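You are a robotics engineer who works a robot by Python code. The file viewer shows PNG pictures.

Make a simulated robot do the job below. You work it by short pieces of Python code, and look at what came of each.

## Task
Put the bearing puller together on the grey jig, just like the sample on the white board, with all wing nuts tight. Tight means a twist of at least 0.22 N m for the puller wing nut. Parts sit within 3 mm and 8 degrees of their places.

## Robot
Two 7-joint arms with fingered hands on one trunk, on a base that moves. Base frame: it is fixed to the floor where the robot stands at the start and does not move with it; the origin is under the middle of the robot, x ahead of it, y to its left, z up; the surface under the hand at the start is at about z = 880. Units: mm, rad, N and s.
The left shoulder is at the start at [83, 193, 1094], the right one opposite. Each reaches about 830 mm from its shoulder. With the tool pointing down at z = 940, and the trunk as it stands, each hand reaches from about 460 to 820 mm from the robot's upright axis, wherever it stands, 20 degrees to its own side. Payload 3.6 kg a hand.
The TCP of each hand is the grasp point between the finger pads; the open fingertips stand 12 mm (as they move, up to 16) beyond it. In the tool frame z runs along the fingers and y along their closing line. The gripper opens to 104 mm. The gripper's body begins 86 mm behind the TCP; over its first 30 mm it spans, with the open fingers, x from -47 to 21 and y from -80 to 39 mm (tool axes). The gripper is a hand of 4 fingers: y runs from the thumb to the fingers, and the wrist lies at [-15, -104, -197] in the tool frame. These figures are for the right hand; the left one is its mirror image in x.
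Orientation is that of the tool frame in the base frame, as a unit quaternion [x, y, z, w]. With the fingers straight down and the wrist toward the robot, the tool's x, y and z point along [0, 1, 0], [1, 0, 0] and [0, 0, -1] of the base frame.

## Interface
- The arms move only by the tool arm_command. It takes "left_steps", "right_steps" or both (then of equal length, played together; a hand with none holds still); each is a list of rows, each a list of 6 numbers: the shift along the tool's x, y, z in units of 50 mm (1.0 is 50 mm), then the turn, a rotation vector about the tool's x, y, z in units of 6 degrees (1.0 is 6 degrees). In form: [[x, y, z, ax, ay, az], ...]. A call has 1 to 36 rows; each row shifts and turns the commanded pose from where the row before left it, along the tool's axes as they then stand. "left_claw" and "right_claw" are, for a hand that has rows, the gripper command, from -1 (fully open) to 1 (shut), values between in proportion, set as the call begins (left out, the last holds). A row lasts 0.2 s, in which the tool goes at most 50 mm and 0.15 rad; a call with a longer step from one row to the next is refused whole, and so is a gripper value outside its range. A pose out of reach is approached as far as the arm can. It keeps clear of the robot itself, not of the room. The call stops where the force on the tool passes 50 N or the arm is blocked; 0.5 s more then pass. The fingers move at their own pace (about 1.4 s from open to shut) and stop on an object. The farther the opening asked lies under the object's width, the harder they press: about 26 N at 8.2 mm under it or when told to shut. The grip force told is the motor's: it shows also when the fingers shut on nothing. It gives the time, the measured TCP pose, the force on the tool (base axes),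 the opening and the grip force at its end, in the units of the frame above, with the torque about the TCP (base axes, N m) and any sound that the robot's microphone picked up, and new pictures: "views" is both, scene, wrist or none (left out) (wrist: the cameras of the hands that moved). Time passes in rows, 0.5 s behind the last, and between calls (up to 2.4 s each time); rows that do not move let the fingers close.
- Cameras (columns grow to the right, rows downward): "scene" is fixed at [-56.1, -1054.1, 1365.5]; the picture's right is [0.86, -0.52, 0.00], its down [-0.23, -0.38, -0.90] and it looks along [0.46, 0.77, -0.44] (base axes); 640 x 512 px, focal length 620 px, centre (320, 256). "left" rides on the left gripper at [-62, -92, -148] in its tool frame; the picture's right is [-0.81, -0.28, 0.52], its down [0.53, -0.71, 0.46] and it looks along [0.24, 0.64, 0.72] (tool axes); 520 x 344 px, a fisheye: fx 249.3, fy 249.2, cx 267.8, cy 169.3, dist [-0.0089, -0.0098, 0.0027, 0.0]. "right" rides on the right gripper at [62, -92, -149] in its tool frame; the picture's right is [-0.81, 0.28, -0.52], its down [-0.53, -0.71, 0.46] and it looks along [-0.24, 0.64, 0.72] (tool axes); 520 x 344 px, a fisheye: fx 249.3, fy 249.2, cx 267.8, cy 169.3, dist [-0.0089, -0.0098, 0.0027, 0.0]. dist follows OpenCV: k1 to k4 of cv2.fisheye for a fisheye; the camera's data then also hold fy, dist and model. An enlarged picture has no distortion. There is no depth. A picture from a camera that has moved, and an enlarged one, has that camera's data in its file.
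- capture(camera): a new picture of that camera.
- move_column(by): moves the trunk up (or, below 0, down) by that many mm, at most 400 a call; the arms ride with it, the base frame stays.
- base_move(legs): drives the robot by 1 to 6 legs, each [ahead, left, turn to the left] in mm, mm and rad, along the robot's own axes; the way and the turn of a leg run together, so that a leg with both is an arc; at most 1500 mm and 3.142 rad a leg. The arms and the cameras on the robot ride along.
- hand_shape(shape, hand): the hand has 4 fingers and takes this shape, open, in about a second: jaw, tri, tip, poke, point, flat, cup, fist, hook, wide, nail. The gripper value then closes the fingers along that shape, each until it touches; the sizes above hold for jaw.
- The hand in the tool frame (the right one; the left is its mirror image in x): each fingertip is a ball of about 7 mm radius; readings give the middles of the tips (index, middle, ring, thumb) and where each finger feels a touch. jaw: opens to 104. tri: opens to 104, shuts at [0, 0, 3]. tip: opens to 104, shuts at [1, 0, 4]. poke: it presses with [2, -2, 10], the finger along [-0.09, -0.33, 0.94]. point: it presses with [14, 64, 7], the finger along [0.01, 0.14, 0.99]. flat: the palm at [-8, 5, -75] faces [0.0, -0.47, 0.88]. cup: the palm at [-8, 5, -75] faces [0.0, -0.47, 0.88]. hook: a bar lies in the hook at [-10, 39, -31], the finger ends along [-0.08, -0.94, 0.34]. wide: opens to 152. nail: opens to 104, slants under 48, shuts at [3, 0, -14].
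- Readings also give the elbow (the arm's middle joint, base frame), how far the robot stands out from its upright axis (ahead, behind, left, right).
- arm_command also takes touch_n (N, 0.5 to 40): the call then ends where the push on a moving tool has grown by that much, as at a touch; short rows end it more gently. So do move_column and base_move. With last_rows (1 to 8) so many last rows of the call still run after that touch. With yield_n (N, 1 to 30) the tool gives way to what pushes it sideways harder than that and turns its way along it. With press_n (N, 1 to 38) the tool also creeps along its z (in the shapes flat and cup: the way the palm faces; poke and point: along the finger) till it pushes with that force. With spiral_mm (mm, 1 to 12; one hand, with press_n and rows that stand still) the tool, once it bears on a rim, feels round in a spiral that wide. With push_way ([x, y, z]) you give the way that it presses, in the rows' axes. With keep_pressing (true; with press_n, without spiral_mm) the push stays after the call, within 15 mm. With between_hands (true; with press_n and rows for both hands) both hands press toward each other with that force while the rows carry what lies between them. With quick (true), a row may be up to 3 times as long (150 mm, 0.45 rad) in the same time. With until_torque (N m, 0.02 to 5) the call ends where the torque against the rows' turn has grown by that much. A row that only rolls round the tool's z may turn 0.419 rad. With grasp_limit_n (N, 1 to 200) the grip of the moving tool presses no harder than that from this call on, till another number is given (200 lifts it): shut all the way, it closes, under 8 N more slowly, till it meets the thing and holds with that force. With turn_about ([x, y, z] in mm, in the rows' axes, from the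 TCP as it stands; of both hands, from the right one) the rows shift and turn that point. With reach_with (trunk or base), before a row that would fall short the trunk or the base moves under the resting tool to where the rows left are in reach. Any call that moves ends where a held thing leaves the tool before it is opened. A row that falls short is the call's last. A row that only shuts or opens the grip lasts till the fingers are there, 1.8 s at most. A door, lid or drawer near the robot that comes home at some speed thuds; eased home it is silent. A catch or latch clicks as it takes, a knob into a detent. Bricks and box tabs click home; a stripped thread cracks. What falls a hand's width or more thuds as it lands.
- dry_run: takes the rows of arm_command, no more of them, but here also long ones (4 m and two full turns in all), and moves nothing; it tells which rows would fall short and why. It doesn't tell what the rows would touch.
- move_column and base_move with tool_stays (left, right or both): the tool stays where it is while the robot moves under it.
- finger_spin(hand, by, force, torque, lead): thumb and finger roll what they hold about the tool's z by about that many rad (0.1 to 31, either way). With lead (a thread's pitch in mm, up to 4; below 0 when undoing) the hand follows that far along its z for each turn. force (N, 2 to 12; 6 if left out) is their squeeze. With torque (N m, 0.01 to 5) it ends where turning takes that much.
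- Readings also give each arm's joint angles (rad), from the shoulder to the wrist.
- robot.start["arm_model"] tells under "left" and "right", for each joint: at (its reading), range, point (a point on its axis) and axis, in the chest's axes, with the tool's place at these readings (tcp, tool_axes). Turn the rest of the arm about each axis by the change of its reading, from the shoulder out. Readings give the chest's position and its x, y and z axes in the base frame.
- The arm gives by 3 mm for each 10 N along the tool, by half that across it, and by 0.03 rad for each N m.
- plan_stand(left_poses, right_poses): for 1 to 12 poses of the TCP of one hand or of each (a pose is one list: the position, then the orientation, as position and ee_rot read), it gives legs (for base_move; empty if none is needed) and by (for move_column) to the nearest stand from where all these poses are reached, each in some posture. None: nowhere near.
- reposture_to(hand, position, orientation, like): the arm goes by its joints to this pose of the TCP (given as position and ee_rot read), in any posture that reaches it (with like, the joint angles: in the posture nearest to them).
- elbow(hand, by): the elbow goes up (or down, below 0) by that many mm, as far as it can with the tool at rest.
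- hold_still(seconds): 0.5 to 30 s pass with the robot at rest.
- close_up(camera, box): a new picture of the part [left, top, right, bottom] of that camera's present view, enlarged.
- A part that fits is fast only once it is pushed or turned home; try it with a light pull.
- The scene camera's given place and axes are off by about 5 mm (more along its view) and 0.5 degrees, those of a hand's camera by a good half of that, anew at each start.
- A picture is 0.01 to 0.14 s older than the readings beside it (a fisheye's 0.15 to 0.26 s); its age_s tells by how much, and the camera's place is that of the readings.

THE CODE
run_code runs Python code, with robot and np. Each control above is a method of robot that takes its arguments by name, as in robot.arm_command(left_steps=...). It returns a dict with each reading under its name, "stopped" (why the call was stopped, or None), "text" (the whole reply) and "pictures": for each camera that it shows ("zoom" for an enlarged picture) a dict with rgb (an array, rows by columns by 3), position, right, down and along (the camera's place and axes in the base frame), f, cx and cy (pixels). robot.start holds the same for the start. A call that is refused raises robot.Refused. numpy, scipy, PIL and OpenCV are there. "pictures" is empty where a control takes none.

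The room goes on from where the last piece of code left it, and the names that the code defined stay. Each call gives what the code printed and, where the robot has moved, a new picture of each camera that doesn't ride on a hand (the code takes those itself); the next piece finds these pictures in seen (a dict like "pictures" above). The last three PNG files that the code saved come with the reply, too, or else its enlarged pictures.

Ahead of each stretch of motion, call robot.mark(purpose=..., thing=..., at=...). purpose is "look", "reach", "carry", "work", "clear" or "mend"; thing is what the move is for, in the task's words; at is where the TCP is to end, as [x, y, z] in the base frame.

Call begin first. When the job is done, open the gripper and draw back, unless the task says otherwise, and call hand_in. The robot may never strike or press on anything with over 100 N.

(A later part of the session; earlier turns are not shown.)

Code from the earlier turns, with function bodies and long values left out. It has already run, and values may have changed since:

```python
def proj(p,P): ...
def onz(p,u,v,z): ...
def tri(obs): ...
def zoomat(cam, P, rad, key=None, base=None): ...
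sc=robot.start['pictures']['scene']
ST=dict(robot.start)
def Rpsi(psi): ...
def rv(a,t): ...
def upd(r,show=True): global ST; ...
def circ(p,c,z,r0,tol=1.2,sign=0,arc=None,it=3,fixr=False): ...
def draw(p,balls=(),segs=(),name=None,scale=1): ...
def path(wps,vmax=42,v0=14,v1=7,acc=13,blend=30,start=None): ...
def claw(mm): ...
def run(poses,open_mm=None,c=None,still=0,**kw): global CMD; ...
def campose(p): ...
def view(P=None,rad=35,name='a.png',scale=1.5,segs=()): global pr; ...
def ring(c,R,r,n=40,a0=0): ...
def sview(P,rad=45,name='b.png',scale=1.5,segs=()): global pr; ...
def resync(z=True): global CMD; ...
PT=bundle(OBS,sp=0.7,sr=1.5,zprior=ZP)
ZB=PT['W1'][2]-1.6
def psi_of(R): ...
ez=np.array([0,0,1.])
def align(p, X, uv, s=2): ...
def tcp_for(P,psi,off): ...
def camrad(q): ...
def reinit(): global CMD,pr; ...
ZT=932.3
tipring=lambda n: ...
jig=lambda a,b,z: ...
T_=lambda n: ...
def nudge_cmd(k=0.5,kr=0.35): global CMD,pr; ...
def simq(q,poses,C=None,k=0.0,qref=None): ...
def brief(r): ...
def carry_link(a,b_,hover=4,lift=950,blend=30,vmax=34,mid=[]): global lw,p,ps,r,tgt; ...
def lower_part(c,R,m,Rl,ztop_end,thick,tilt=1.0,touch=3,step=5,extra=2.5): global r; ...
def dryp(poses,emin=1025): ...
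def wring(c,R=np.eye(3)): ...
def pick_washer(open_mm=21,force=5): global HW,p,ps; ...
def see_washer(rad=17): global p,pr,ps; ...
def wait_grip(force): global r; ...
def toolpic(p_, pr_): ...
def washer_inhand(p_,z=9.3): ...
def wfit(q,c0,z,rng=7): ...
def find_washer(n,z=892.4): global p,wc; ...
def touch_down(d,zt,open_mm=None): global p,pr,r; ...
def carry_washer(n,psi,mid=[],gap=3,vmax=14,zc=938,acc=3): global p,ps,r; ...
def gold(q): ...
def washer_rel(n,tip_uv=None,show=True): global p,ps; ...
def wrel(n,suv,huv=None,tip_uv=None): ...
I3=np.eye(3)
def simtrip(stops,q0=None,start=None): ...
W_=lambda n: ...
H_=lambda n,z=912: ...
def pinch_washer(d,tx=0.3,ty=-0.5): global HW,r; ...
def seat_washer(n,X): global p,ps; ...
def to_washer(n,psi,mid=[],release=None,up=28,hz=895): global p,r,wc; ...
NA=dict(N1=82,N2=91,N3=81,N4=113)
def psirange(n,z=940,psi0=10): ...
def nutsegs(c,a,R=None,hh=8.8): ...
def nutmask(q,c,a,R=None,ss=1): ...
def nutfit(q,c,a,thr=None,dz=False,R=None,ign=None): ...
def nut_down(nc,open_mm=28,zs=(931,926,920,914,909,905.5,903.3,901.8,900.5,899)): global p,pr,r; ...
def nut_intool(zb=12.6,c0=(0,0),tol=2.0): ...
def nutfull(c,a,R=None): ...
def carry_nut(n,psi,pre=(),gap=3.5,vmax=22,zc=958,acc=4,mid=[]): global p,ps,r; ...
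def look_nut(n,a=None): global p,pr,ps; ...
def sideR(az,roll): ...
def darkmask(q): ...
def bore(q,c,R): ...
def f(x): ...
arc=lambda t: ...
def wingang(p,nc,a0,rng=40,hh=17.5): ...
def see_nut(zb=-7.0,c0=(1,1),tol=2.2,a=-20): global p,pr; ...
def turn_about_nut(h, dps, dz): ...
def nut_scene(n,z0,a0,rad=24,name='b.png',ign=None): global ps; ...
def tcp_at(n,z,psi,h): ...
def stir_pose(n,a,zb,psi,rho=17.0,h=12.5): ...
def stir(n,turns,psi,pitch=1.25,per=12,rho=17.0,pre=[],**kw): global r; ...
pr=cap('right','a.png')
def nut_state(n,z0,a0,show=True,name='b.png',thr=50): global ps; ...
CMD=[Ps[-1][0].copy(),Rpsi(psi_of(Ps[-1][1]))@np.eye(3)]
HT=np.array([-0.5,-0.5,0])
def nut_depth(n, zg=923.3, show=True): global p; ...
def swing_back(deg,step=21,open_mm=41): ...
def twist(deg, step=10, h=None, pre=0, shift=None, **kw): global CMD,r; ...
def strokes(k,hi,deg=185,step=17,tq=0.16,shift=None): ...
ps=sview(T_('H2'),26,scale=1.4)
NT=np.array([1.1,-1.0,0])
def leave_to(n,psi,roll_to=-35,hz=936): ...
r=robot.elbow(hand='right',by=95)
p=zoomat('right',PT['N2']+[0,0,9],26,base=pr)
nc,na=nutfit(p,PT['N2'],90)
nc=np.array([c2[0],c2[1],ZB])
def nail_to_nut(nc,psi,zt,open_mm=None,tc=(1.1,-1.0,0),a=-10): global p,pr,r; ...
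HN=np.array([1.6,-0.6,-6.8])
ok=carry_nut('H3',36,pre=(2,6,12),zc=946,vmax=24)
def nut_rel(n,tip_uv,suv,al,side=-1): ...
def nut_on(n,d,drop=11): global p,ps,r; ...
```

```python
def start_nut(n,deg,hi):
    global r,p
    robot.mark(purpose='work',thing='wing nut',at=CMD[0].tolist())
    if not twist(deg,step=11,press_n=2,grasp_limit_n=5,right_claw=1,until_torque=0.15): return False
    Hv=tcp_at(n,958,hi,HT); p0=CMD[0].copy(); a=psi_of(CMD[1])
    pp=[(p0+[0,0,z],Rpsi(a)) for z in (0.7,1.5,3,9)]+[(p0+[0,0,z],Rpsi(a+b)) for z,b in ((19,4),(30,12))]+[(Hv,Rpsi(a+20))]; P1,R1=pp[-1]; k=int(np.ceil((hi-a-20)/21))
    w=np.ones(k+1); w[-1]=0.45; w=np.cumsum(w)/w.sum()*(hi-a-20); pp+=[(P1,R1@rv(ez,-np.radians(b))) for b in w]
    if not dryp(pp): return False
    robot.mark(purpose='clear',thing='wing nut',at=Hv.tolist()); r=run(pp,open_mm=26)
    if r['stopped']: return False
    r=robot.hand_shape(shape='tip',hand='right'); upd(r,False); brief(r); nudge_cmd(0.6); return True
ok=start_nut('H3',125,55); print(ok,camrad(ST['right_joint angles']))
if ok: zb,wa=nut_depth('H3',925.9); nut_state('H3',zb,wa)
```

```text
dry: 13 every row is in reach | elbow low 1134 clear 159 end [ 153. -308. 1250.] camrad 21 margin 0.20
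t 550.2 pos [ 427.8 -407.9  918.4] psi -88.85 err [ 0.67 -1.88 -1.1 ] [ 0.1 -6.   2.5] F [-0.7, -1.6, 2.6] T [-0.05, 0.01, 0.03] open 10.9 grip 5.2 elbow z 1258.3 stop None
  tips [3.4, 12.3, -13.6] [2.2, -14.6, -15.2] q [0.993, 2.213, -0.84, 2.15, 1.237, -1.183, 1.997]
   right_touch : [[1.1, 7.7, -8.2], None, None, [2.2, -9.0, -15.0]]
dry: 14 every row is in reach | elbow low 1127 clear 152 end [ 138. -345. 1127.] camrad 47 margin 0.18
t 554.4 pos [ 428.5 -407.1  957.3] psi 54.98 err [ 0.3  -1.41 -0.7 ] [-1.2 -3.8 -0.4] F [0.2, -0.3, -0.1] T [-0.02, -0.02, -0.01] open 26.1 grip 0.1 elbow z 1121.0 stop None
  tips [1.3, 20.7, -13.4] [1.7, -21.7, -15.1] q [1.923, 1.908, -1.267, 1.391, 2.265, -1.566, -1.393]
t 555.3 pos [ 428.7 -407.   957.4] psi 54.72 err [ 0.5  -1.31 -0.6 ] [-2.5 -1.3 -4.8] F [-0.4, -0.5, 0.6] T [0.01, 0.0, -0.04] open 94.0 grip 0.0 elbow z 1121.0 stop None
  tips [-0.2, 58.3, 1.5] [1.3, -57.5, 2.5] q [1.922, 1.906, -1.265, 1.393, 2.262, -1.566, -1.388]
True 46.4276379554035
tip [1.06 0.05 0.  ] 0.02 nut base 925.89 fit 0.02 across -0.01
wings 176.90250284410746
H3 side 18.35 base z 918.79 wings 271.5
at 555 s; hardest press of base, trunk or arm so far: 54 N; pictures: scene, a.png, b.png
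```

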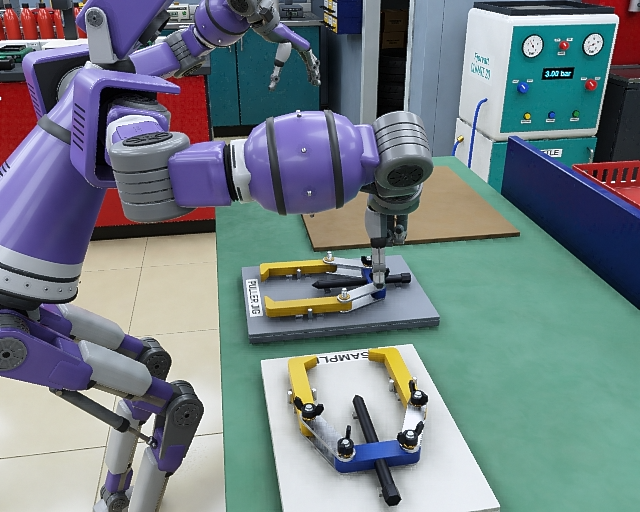

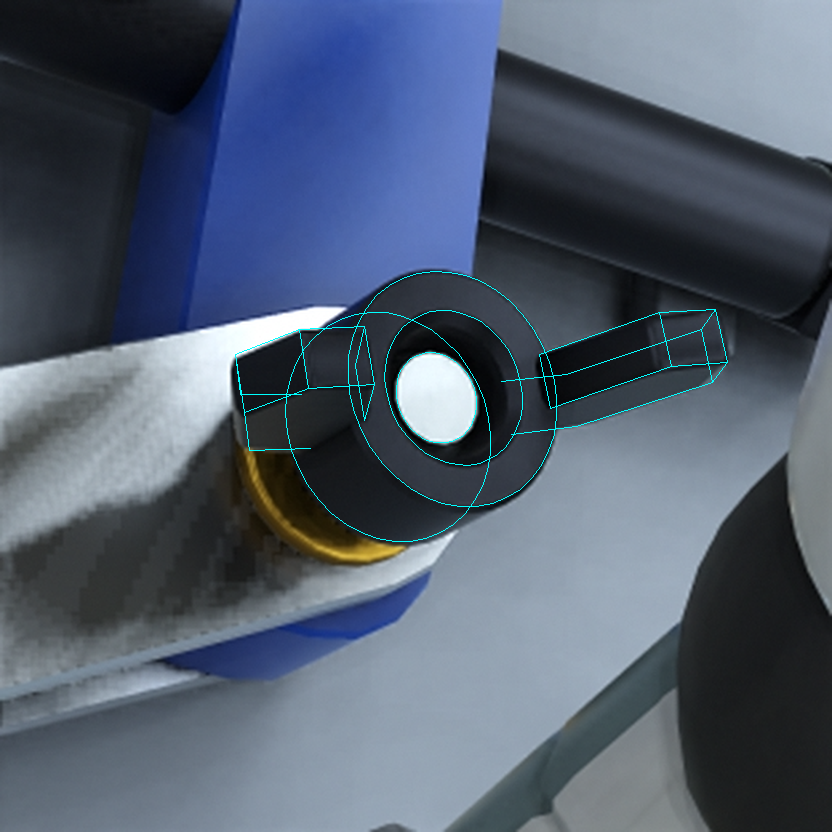

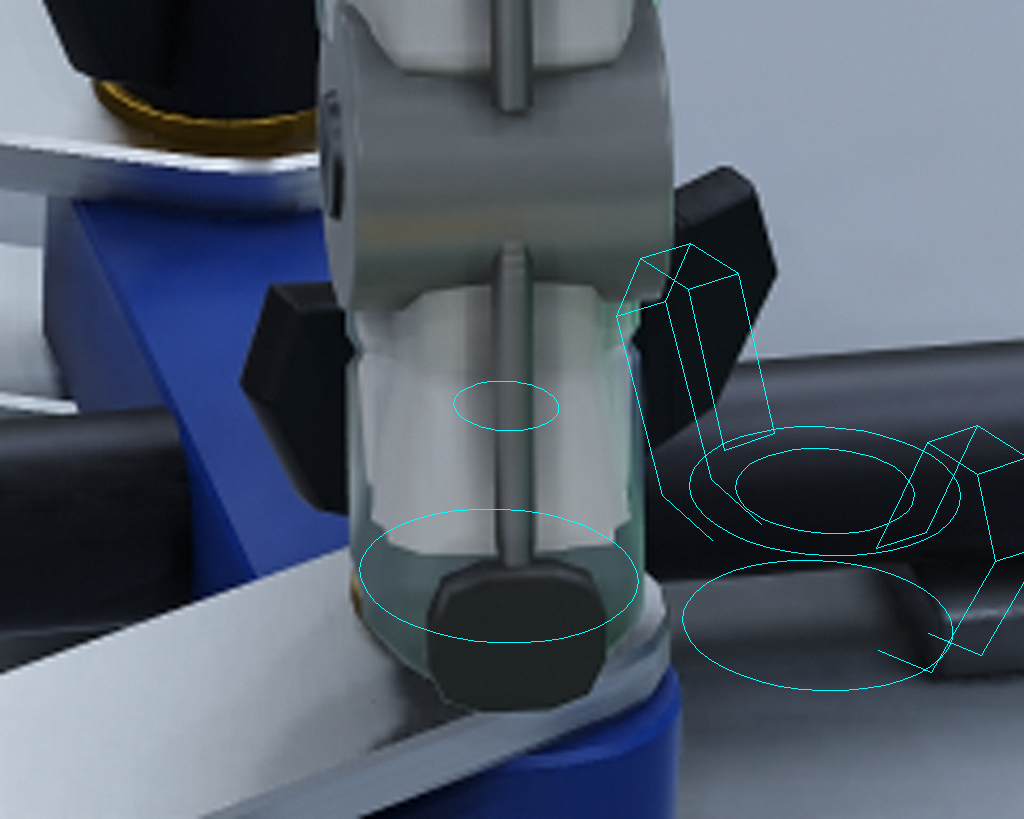

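```python
def down_on_nut(n,hi,e=(0,0),z=934.3):
    global r
    P_,R_=campose(pr); G=CMD[0]+(T_(n)+[e[0],e[1],0]-P_-Rpsi(hi)@HT)*[1,1,0]; z0=CMD[0][2]; a=psi_of(CMD[1])
    pp=[(np.append((CMD[0]+(G-CMD[0])*f)[:2],z0+(z-z0)*g),Rpsi(a+(hi-a)*f)) for f,g in ((0.3,0.03),(0.7,0.1),(1,0.3),(1,0.6),(1,0.87),(1,1))]
    if not dryp(pp): return False
    robot.mark(purpose='work',thing='wing nut',at=pp[-1][0].tolist()); r=run(pp,open_mm=41); return not r['stopped']
ok=down_on_nut('H3',54,e=(0.8,0.05))
if ok: ok=strokes(2,54)
print(ok,camrad(ST['right_joint angles'])); zb,wa=nut_depth('H3',924.7)
```

```text
dry: 6 every row is in reach | elbow low 1120 clear 145 end [ 135. -346. 1120.] camrad 52 margin 0.44
t 557.0 pos [ 432.3 -404.9  933.6] psi 54.25 err [ 2.59  0.67 -0.7 ] [-2.5 -1.3  4.4] F [-0.5, -0.2, -0.8] T [-0.02, 0.0, -0.01] open 40.0 grip 0.1 elbow z 1121.4 stop None
  tips [0.6, 26.5, 4.5] [-0.5, -28.0, 2.6] q [1.915, 1.913, -1.337, 1.412, 2.279, -1.492, -1.419]
dry: 12 every row is in reach | elbow low 1124 clear 149 end [ 206. -336. 1197.] camrad 76 margin 0.19
t 561.5 pos [ 429.7 -407.9  933.6] psi -130.86 err [-0.17 -0.92 -0.7 ] [ 2.3 -5.1  2.5] F [0.2, -0.7, 0.6] T [-0.01, 0.0, 0.07] open 10.5 grip 3.7 elbow z 1203.4 stop None
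  tips [0.7, 12.0, 4.1] [1.3, -14.6, 2.9] q [0.845, 1.96, -0.487, 1.881, 1.473, -1.782, 2.456]
   right_touch : [[-1.2, 8.2, 4.0], None, None, [0.0, -9.0, 2.6]]
dry: 10 every row is in reach | elbow low 1124 clear 149 end [ 135. -345. 1124.] camrad 53 margin 0.21
t 565.6 pos [ 430.3 -404.1  934.4] psi 54.25 err [0.59 1.47 0.1 ] [ 8.9 -5.   4.4] F [-0.3, 0.6, 0.1] T [0.01, -0.01, -0.02] open 39.3 grip 0.1 elbow z 1121.4 stop None
  tips [-0.7, 27.0, 3.3] [-0.3, -29.0, 2.8] q [1.901, 1.915, -1.332, 1.403, 2.299, -1.492, -1.431]
dry: 12 every row is in reach | elbow low 1126 clear 151 end [ 212. -327. 1221.] camrad 72 margin 0.20
t 569.7 pos [ 428.2 -407.8  934.6] psi -130.71 err [-1.67 -0.82  0.3 ] [-1.2  2.6  5.1] F [-3.9, -1.1, 0.1] T [-0.04, 0.02, 0.06] open 8.0 grip 7.8 elbow z 1210.1 stop None
  tips [0.9, 8.2, 4.9] [0.9, -14.2, 2.1] q [0.817, 1.979, -0.482, 1.878, 1.485, -1.763, 2.452]
   right_touch : [[1.0, 4.8, 4.9], None, None, [0.4, -10.6, 2.2]]
dry: 10 every row is in reach | elbow low 1124 clear 149 end [ 135. -346. 1125.] camrad 53 margin 0.21
t 574.5 pos [ 429.9 -405.3  934.8] psi 54.25 err [0.19 0.27 0.5 ] [ 5.8 -8.2  4.4] F [0.3, -0.7, 0.1] T [-0.02, -0.03, -0.04] open 41.9 grip 0.0 elbow z 1121.0 stop None
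  tips [0.4, 27.9, 4.5] [0.3, -28.7, 3.7] q [1.899, 1.918, -1.325, 1.405, 2.299, -1.492, -1.431]
True 52.542044439282236
tip [ 0.93 -0.44  0.  ] 0.02 nut base 924.80 fit 0.06 across -0.02
wings 19.500000000000057
at 575 s; hardest press of base, trunk or arm so far: 54 N; pictures: scene, a.png
```

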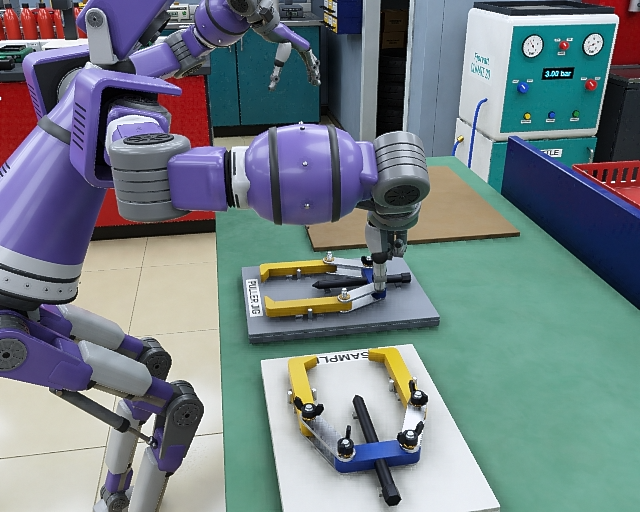

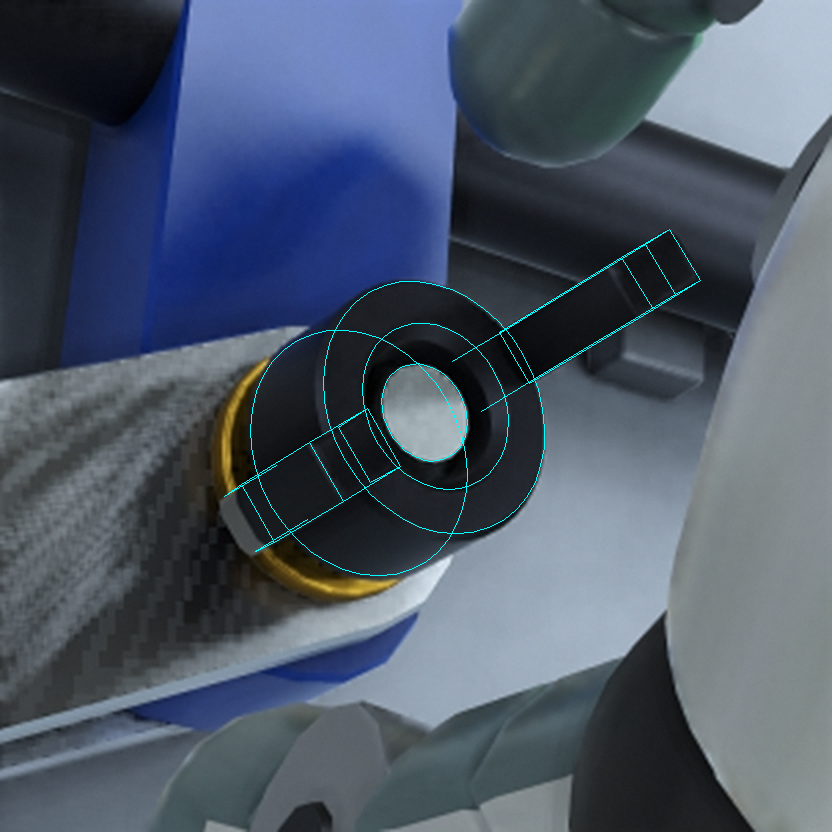

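```python
robot.mark(purpose='work',thing='wing nut',at=CMD[0].tolist())
ok=strokes(5,54,shift=np.array([-0.6,0,-0.2])); print(ok); zb,wa=nut_depth('H3',921.7)
```

```text
dry: 12 every row is in reach | elbow low 1126 clear 151 end [ 214. -322. 1229.] camrad 70 margin 0.19
t 579.3 pos [ 428.7 -407.   932.7] psi -130.75 err [-0.57 -0.02 -1.4 ] [1.4 3.7 4.4] F [-2.4, -1.3, 0.3] T [0.01, -0.01, 0.05] open 10.2 grip 8.1 elbow z 1210.0 stop None
  tips [1.3, 9.4, 4.1] [-0.3, -14.3, 2.0] q [0.822, 1.974, -0.487, 1.881, 1.482, -1.765, 2.454]
   right_touch : [[0.3, 5.4, 4.4], None, None, [1.8, -11.1, 2.9]]
dry: 10 every row is in reach | elbow low 1125 clear 150 end [ 135. -344. 1126.] camrad 53 margin 0.21
t 583.2 pos [ 428.5 -405.4  933.9] psi 54.36 err [-0.61  0.17 -0.2 ] [ 8.3 -6.9  6.3] F [0.5, 0.8, -0.9] T [0.0, 0.02, -0.01] open 43.3 grip 0.1 elbow z 1121.7 stop None
  tips [-0.8, 28.0, 4.0] [0.5, -28.5, 3.7] q [1.892, 1.918, -1.321, 1.403, 2.3, -1.496, -1.435]
dry: 12 every row is in reach | elbow low 1126 clear 151 end [ 216. -320. 1235.] camrad 69 margin 0.18
t 588.1 pos [ 430.4 -407.1  934. ] psi -130.96 err [ 1.13 -0.12 -0.1 ] [-2.6 -1.2  0.6] F [-2.6, 1.2, -0.3] T [0.0, 0.04, 0.05] open 8.4 grip 8.0 elbow z 1215.5 stop None
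  tips [1.7, 10.2, 4.8] [-0.1, -15.3, 2.9] q [0.792, 2.002, -0.475, 1.881, 1.503, -1.738, 2.461]
   right_touch : [[2.4, 6.5, 5.1], None, None, [2.1, -10.9, 2.7]]
dry: 10 every row is in reach | elbow low 1124 clear 149 end [ 134. -346. 1125.] camrad 53 margin 0.20
t 592.0 pos [ 429.8 -404.8  933. ] psi 54.11 err [ 0.69  0.77 -1.1 ] [ 5.1 -3.8  1.9] F [1.1, 0.9, 0.2] T [-0.02, -0.01, 0.01] open 40.9 grip 0.1 elbow z 1122.8 stop None
  tips [-0.4, 27.9, 3.5] [0.5, -28.7, 3.7] q [1.892, 1.918, -1.33, 1.407, 2.297, -1.485, -1.431]
dry: 12 every row is in reach | elbow low 1127 clear 152 end [ 216. -321. 1234.] camrad 70 margin 0.18
t 596.2 pos [ 428.9 -407.9  933.6] psi -130.86 err [-0.37 -0.92 -0.5 ] [-3.7  1.4  2.5] F [-3.2, -0.8, 0.1] T [0.0, 0.02, 0.0] open 9.6 grip 8.3 elbow z 1219.5 stop None
  tips [1.5, 10.6, 3.9] [-0.5, -15.2, 2.7] q [0.787, 2.002, -0.475, 1.881, 1.503, -1.733, 2.461]
   right_touch : [[-0.7, 6.1, 4.1], None, None, [1.1, -11.1, 1.9]]
dry: 10 every row is in reach | elbow low 1125 clear 150 end [ 135. -344. 1126.] camrad 53 margin 0.20
t 600.1 pos [ 429.5 -406.6  935.1] psi 54.25 err [ 0.39 -1.03  1.  ] [ 3.8 -1.2  4.4] F [-0.3, 0.9, -0.3] T [0.01, 0.01, 0.04] open 39.9 grip 0.1 elbow z 1123.1 stop None
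  tips [0.0, 26.3, 4.0] [0.1, -27.4, 3.2] q [1.89, 1.916, -1.326, 1.405, 2.295, -1.489, -1.431]
dry: 12 every row is in reach | elbow low 1127 clear 152 end [ 216. -320. 1235.] camrad 69 margin 0.18
t 604.7 pos [ 429.1 -408.7  932.6] psi -130.96 err [-0.17 -1.72 -1.5 ] [-1.9  0.7  0.6] F [-3.8, -0.8, -0.2] T [-0.02, 0.02, 0.03] open 9.7 grip 7.7 elbow z 1213.7 stop None
  tips [1.2, 11.5, 3.2] [-1.9, -13.7, 1.7] q [0.792, 1.997, -0.473, 1.876, 1.503, -1.738, 2.456]
   right_touch : [[-0.4, 7.6, 4.3], None, None, [0.5, -9.9, 3.2]]
dry: 10 every row is in reach | elbow low 1124 clear 149 end [ 135. -345. 1125.] camrad 53 margin 0.21
t 608.5 pos [ 431.3 -405.7  935.2] psi 54.36 err [ 2.19 -0.13  1.1 ] [ 5.1 -3.8  6.3] F [-0.4, -0.5, -0.1] T [0.0, 0.03, -0.03] open 43.2 grip 0.0 elbow z 1124.7 stop None
  tips [0.2, 28.3, 4.3] [0.3, -28.7, 3.1] q [1.894, 1.915, -1.326, 1.403, 2.295, -1.491, -1.429]
dry: 12 every row is in reach | elbow low 1126 clear 151 end [ 214. -322. 1228.] camrad 70 margin 0.19
t 613.4 pos [ 429.5 -407.5  933.1] psi -130.86 err [ 0.23 -0.52 -1.  ] [0.  0.  2.5] F [-2.7, -0.7, -0.1] T [-0.01, 0.02, 0.0] open 8.9 grip 7.6 elbow z 1216.2 stop None
  tips [1.5, 10.0, 3.7] [-0.9, -15.6, 2.7] q [0.805, 1.997, -0.485, 1.881, 1.497, -1.74, 2.454]
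   right_touch : [[-0.2, 5.4, 4.3], None, None, [0.6, -11.0, 4.3]]
dry: 10 every row is in reach | elbow low 1124 clear 149 end [ 135. -344. 1124.] camrad 53 margin 0.20
t 617.3 pos [ 429.7 -404.5  934. ] psi 54.36 err [ 0.59  1.07 -0.1 ] [ 1.3 -2.5  6.3] F [0.2, 0.1, 0.0] T [0.01, 0.02, -0.01] open 42.6 grip 0.0 elbow z 1122.1 stop None
  tips [0.8, 28.3, 3.9] [0.4, -28.8, 2.5] q [1.89, 1.915, -1.319, 1.405, 2.295, -1.494, -1.429]
True
tip [ 0.32 -0.66  0.  ] 0.02 nut base 921.58 fit 0.07 across 0.01
wings 21.00000000000017
at 617 s; hardest press of base, trunk or arm so far: 54 N; pictures: scene, a.png
```

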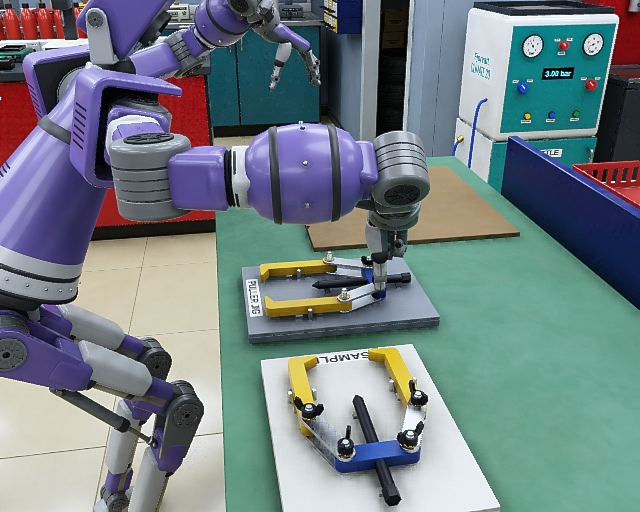

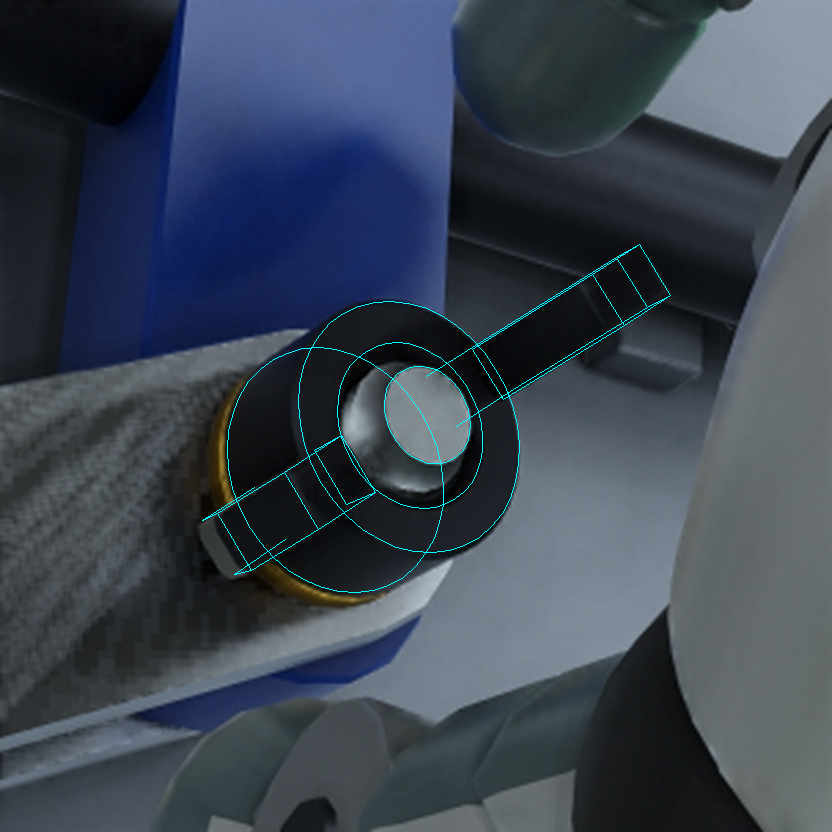

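```python
def twistw(w,h=None,pre=0,shift=None,**kw):
    global r,CMD
    h=HT if h is None else np.array(h,float); w=np.array(w,float); pp=turn_about_nut(h,-np.cumsum(w),np.zeros(len(w))); rows=[[0.]*6 for i in range(pre)]
    if shift is not None: rows[0][:3]=(CMD[1].T@np.array(shift,float)/50).tolist(); pp=[(P+shift,R) for P,R in pp]
    if not dryp(pp): return False
    r=robot.arm_command(right_steps=rows+[[0,0,0,0,0,a/6] for a in w],turn_about=[float(t) for t in h],**kw); upd(r,False); CMD=[pp[-1][0],pp[-1][1]]; brief(r)
    if r['stopped']: reinit()
    return not r['stopped']
robot.mark(purpose='work',thing='wing nut',at=CMD[0].tolist())
ok=twistw([8]+[16]*7+[12,10,8]+[6]*8,pre=2,shift=np.array([-0.4,0,-0.3]),right_claw=1,grasp_limit_n=14,until_torque=0.27)
p=view(P=T_('H3'),rad=26,scale=1.5); ps=sview(T_('H3'),26,scale=1.4)
```

```text
dry: 19 every row is in reach | elbow low 1126 clear 151 end [ 232. -322. 1228.] camrad 78 margin 0.18
t 623.1 pos [ 431.5 -412.   937.6] psi -143.64 err [ 2.79 -5.03  3.8 ] [-12.6 -11.5   6.2] F [3.4, -12.8, 7.1] T [-0.07, -0.12, 0.17] open 5.2 grip 13.9 elbow z 1234.9 stop None
  tips [4.8, 2.6, 2.2] [-9.7, -5.6, 0.4] q [0.607, 2.063, -0.382, 1.77, 1.663, -1.716, 2.597]
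   right_touch : [[-1.6, 3.8, 10.4], None, None, [-6.9, -11.1, 5.1]]
campose [ 429.77 -412.31  937.43]
at 623 s; hardest press of base, trunk or arm so far: 54 N; pictures: scene, a.png, b.png
```

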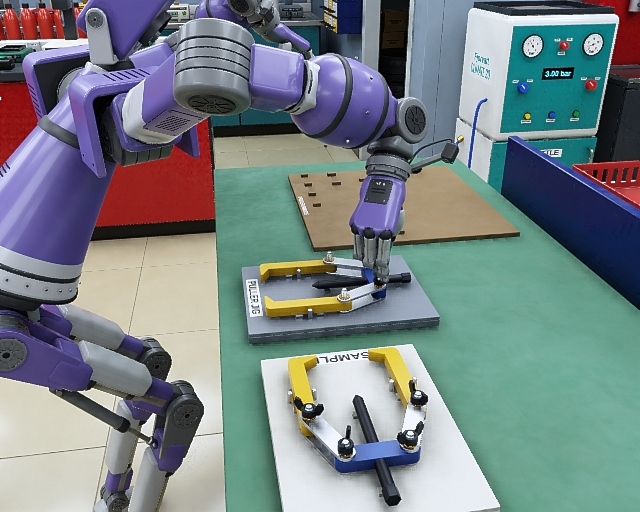

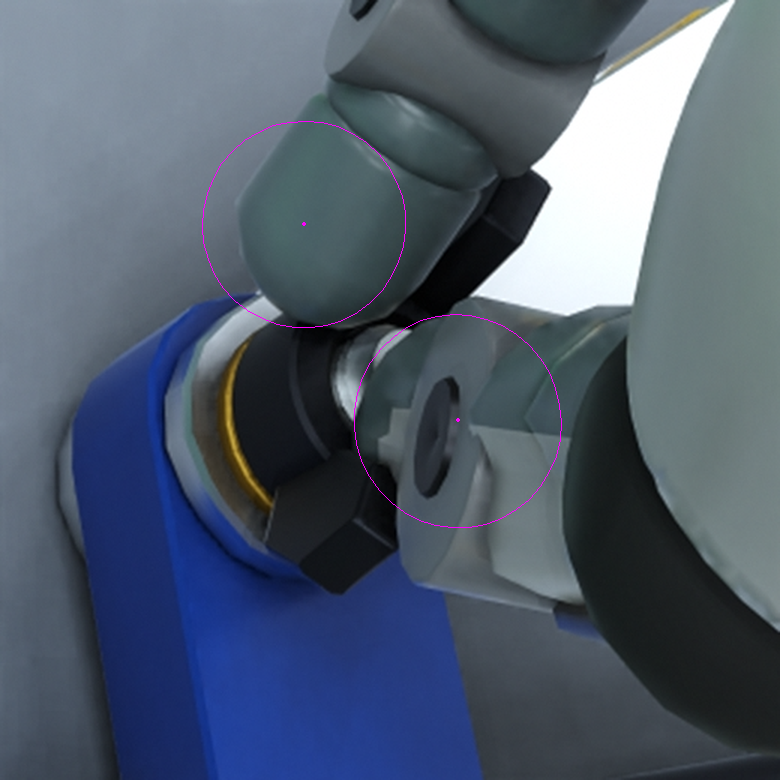

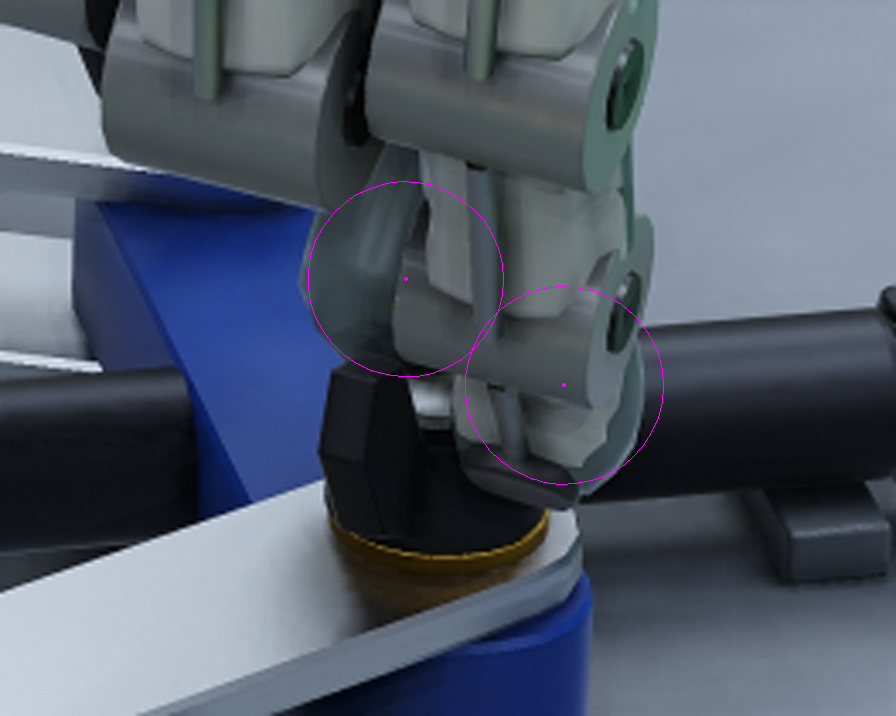

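```python
cN=PT['H3']*[1,1,0]+[0,0,921.1]
ps=zoomat('scene',T_('H3'),26,base=sc); wa=wingang(ps,cN,25,rng=25); print(wa); draw(ps,(),nutsegs(cN,wa),name='b.png',scale=1.6)
ps2=zoomat('scene',jig(20,-60,905),110,base=sc); draw(ps2,(),[tipring(n) for n in ('H1','H2','H3','H4')],name='c.png',scale=1.7);
```

```text
29.0
at 623 s; hardest press of base, trunk or arm so far: 54 N; pictures: b.png, c.png
```

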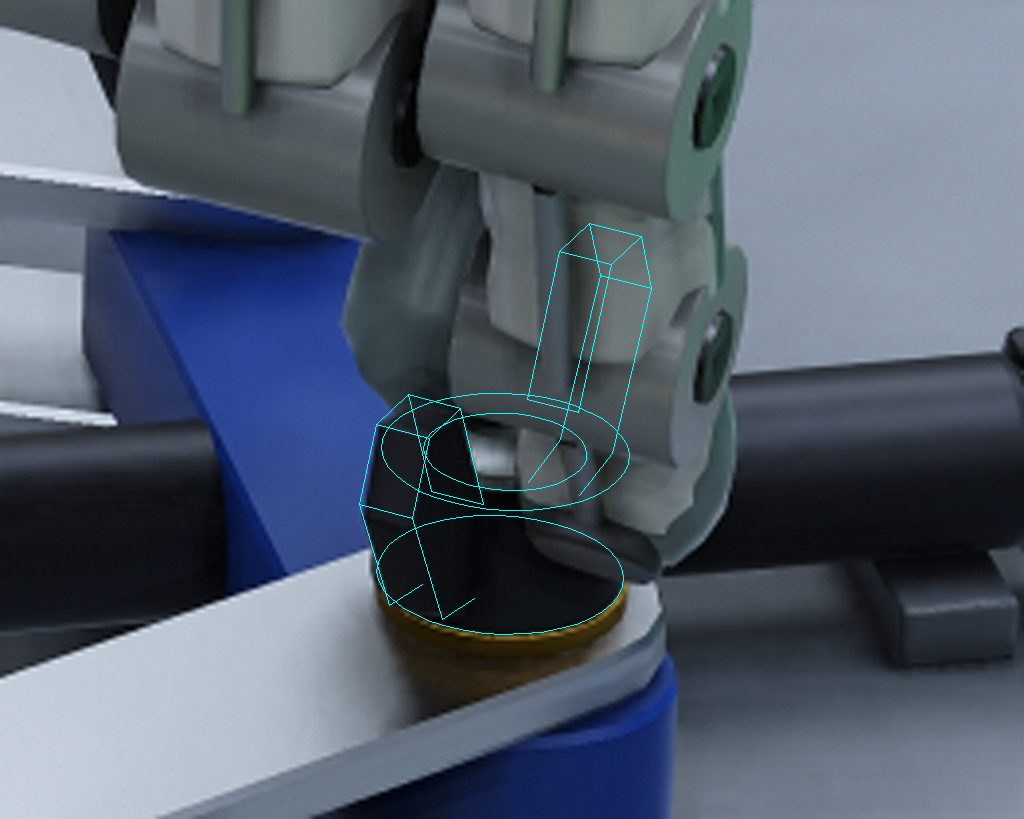

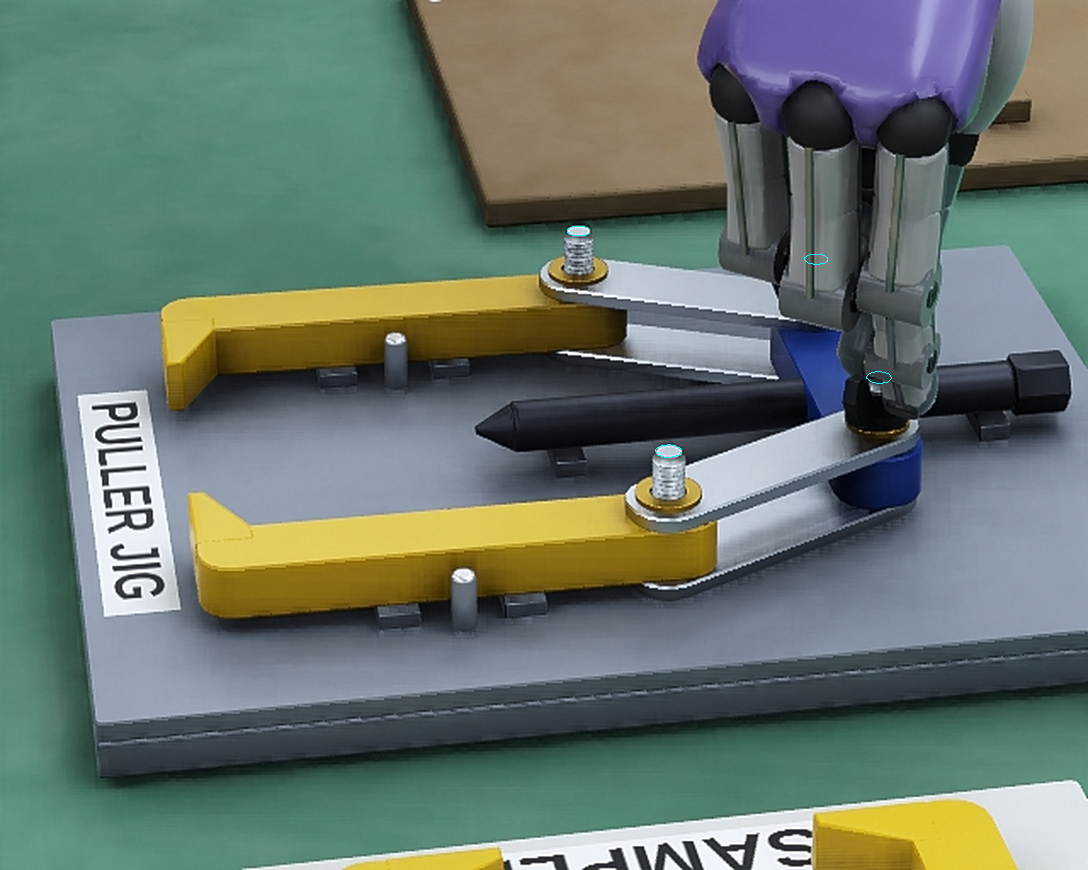

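```python
robot.mark(purpose='mend',thing='wing nut',at=CMD[0].tolist())
tot=59-psi_of(CMD[1]); w=np.array([10,15,18]+[21]*6+[18,10],float); w*=tot/w.sum()
ok=twistw(-w,right_claw=claw(41)); print(ok,camrad(ST['right_joint angles'])); zb,wa=nut_depth('H3',921.1)
P_,R_=campose(pr); print(P_,CMD[0])
```

```text
dry: 11 every row is in reach | elbow low 1123 clear 148 end [ 144. -347. 1124.] camrad 50 margin 0.17
t 627.0 pos [ 429.2 -406.9  933.6] psi 59.37 err [ 0.55 -1.32 -0.2 ] [ 6.1 -7.9  6.4] F [0.3, -0.1, 0.4] T [0.04, -0.02, -0.02] open 41.3 grip 0.2 elbow z 1122.1 stop None
  tips [0.1, 27.8, 3.8] [0.6, -29.5, 2.4] q [1.873, 1.885, -1.307, 1.36, 2.304, -1.55, -1.513]
True 49.73416031604902
tip [-1.15 -0.87  0.  ] 0.14 nut base 921.65 fit 0.19 across 0.38
wings 177.00000000000003
[ 429.15 -407.07  933.98] [ 428.65 -405.58  933.8 ]
at 627 s; hardest press of base, trunk or arm so far: 54 N; pictures: scene, a.png
```

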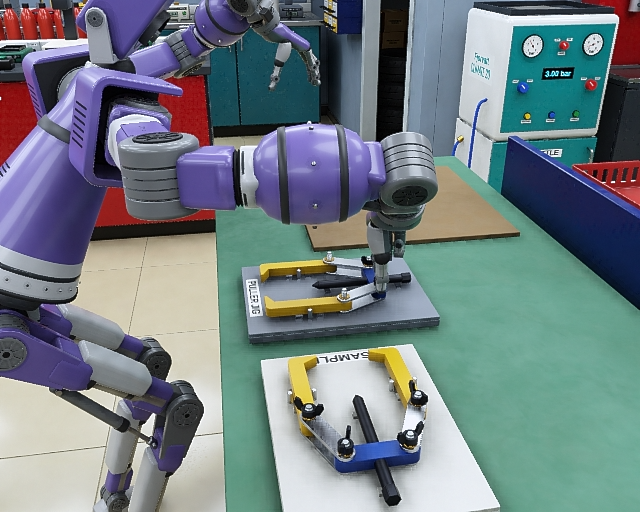

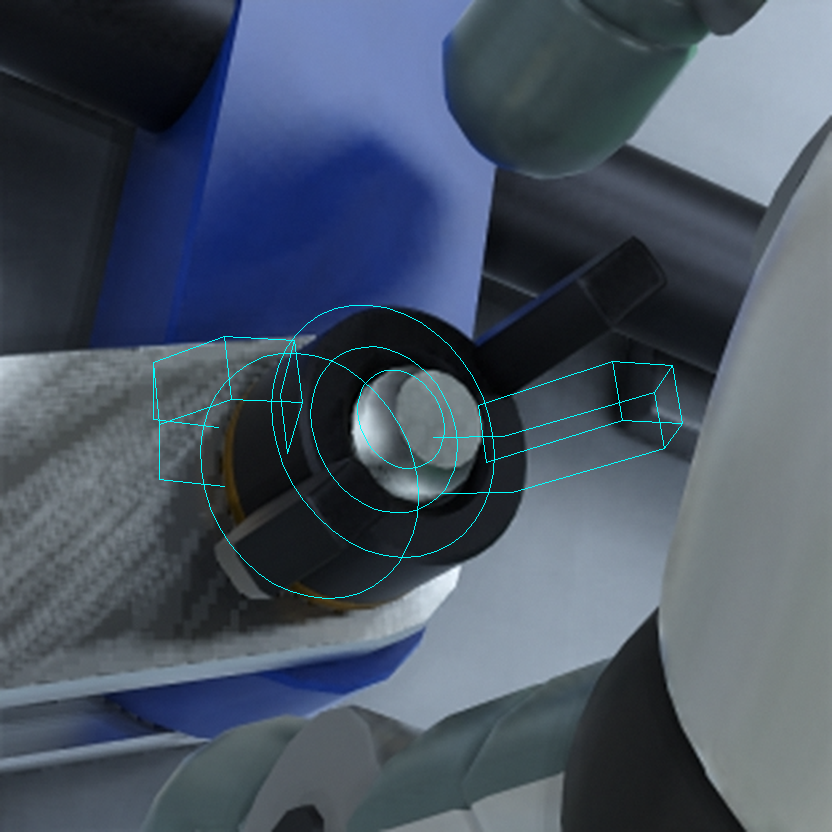

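```python
ct=onz(p,440/1.6,420/1.6,ZT); it=R_.T@(ct-P_); print('axis in tool',it)
def tighten(it,deg=75,tq=0.3,dz=0.6,om=15,tx=-1.3,ty=-0.5,fast=()):
    sh_=CMD[1]@np.array([it[0]-tx,it[1]-ty,0])+[0,0,dz]; print('shift',sh_)
    robot.mark(purpose='work',thing='wing nut',at=(CMD[0]+sh_).tolist())
    return twistw(list(fast)+[3]*int(deg/3),h=(tx,ty,0),pre=2,shift=sh_,right_claw=claw(om),grasp_limit_n=20,until_torque=tq)
ok=tighten(it)
p=view(P=T_('H3'),rad=26,scale=1.5); ps=sview(T_('H3'),26,scale=1.4)
```

```text
axis in tool [-0.82  0.15  1.69]
shift [-0.08  0.8   0.6 ]
dry: 25 every row is in reach | elbow low 1123 clear 148 end [  68. -294. 1223.] camrad 86 margin 0.26
t 634.9 pos [ 432.7 -402.3  936.6] psi -7.71 err [2.44 2.47 2.2 ] [ 10.4  -7.2 144.8] F [2.4, 0.7, -0.1] T [0.05, 0.07, 0.2] open 11.1 grip 0.4 elbow z 1193.2 stop stopped in row 26 (right hand): the torque grew by the amount asked; the commanded pose is now the measured one
  tips [2.6, 7.1, 1.4] [-8.3, -8.9, 0.6] q [1.593, 2.26, -1.269, 1.937, 1.986, -0.684, -0.211]
   right_touch : [[-3.4, 7.1, 9.7], None, None, [-6.2, -15.2, 2.3]]
reinit [ 432.7 -402.3  936.6] [ 432.29 -402.29  935.08] -7.719078558461346 [ 0.01  0.   -1.  ]
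campose [ 432.29 -402.29  935.08]
at 635 s; hardest press of base, trunk or arm so far: 54 N; pictures: scene, a.png, b.png
```

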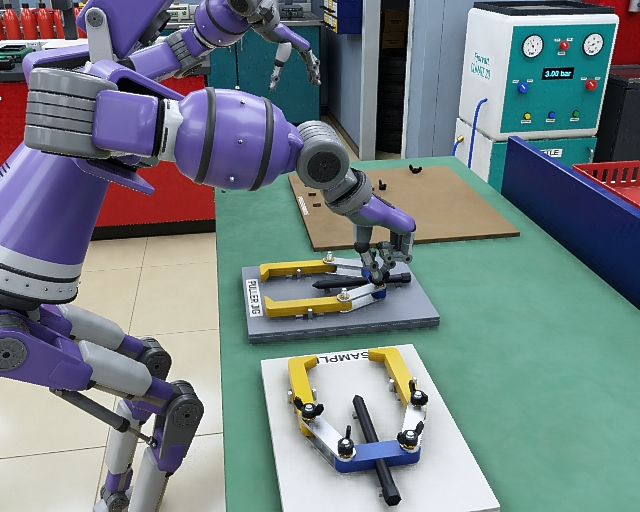

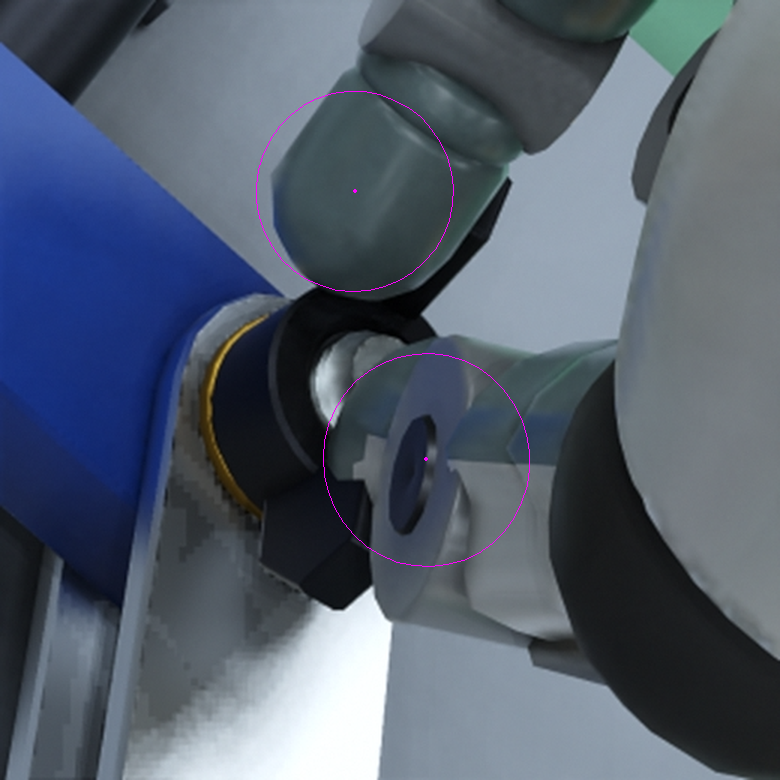

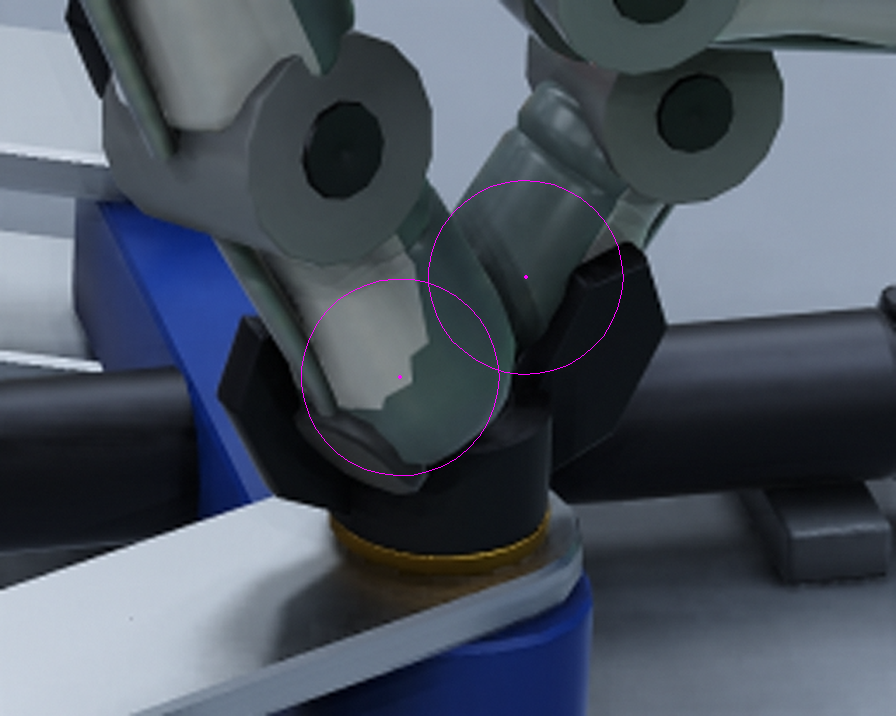

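```python
def leave_to(n,psi,roll_to=-35,hz=936):
    G=tcp_for(PT[n],psi,NT); G[2]=hz; p0=CMD[0].copy(); ps0=psi_of(CMD[1]); ps0=ps0-360 if ps0>120 else ps0
    pp=[(p0+[0,0,z],Rpsi(ps0+a)) for z,a in ((0,7),(0.5,15),(4,22),(13,28),(25,33))]; P1,R1=pp[-1]; a=ps0+33
    k=int(np.ceil((roll_to-a)/21))
    if k>0: pp+=[(P1,R1@rv(ez,-np.radians((roll_to-a)*(i+1)/k))) for i in range(k)]
    pp+=path([(np.append((P1+0.75*(G-P1))[:2],958),psi),(G,psi)],v0=20,v1=6,start=pp[-1])
    if not dryp(pp+[(np.array([G[0],G[1],882]),Rpsi(psi))]): return None
    return pp,G
def go_nut(n,psi,nprev):
    global r,p,nc,na
    o=leave_to(n,psi)
    if not o: return False
    robot.mark(purpose='clear',thing='wing nut',at=o[0][4][0].tolist()); r=run(o[0][:4],open_mm=41)
    if r['stopped']: return False
    robot.mark(purpose='reach',thing='wing nut',at=[float(o[1][0]),float(o[1][1]),883.6]); r=run(o[0][4:])
    if r['stopped']: return False
    r=robot.hand_shape(shape='nail',hand='right'); upd(r,False); nudge_cmd(0.8)
    p=zoomat('right',PT[n]+[0,0,9],26,base=pr); nc,na=nutfit(p,PT[n],NA[n]); c2,e2=circ(p,nc,ZB+8.8,5.15,tol=1.0,fixr=True); nc=np.array([c2[0],c2[1],ZB]); print(nc,na,e2)
    p=zoomat('right',PT[n]+[0,0,4],60,base=pr); R1=Rpsi(psi); th=[nc+R1@[x,y,0]+[0,0,7] for x,y in ((10,-14),(10,-47),(-9,-47),(-9,-14),(10,-14))]
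    draw(p,(),nutsegs(nc,na)+[th],name='a.png',scale=1.8); return True
ok=go_nut('N3',28,'H3'); print(ok); zb,wa=nut_state('H3',921.1,172)
```

```text
dry: 20 every row is in reach | elbow low 1016 clear -8 end [ 412. -258. 1016.] camrad 89 margin 0.33
False
H3 side -0.07 base z 921.01 wings 173.5
at 635 s; hardest press of base, trunk or arm so far: 54 N; pictures: scene, b.png
```

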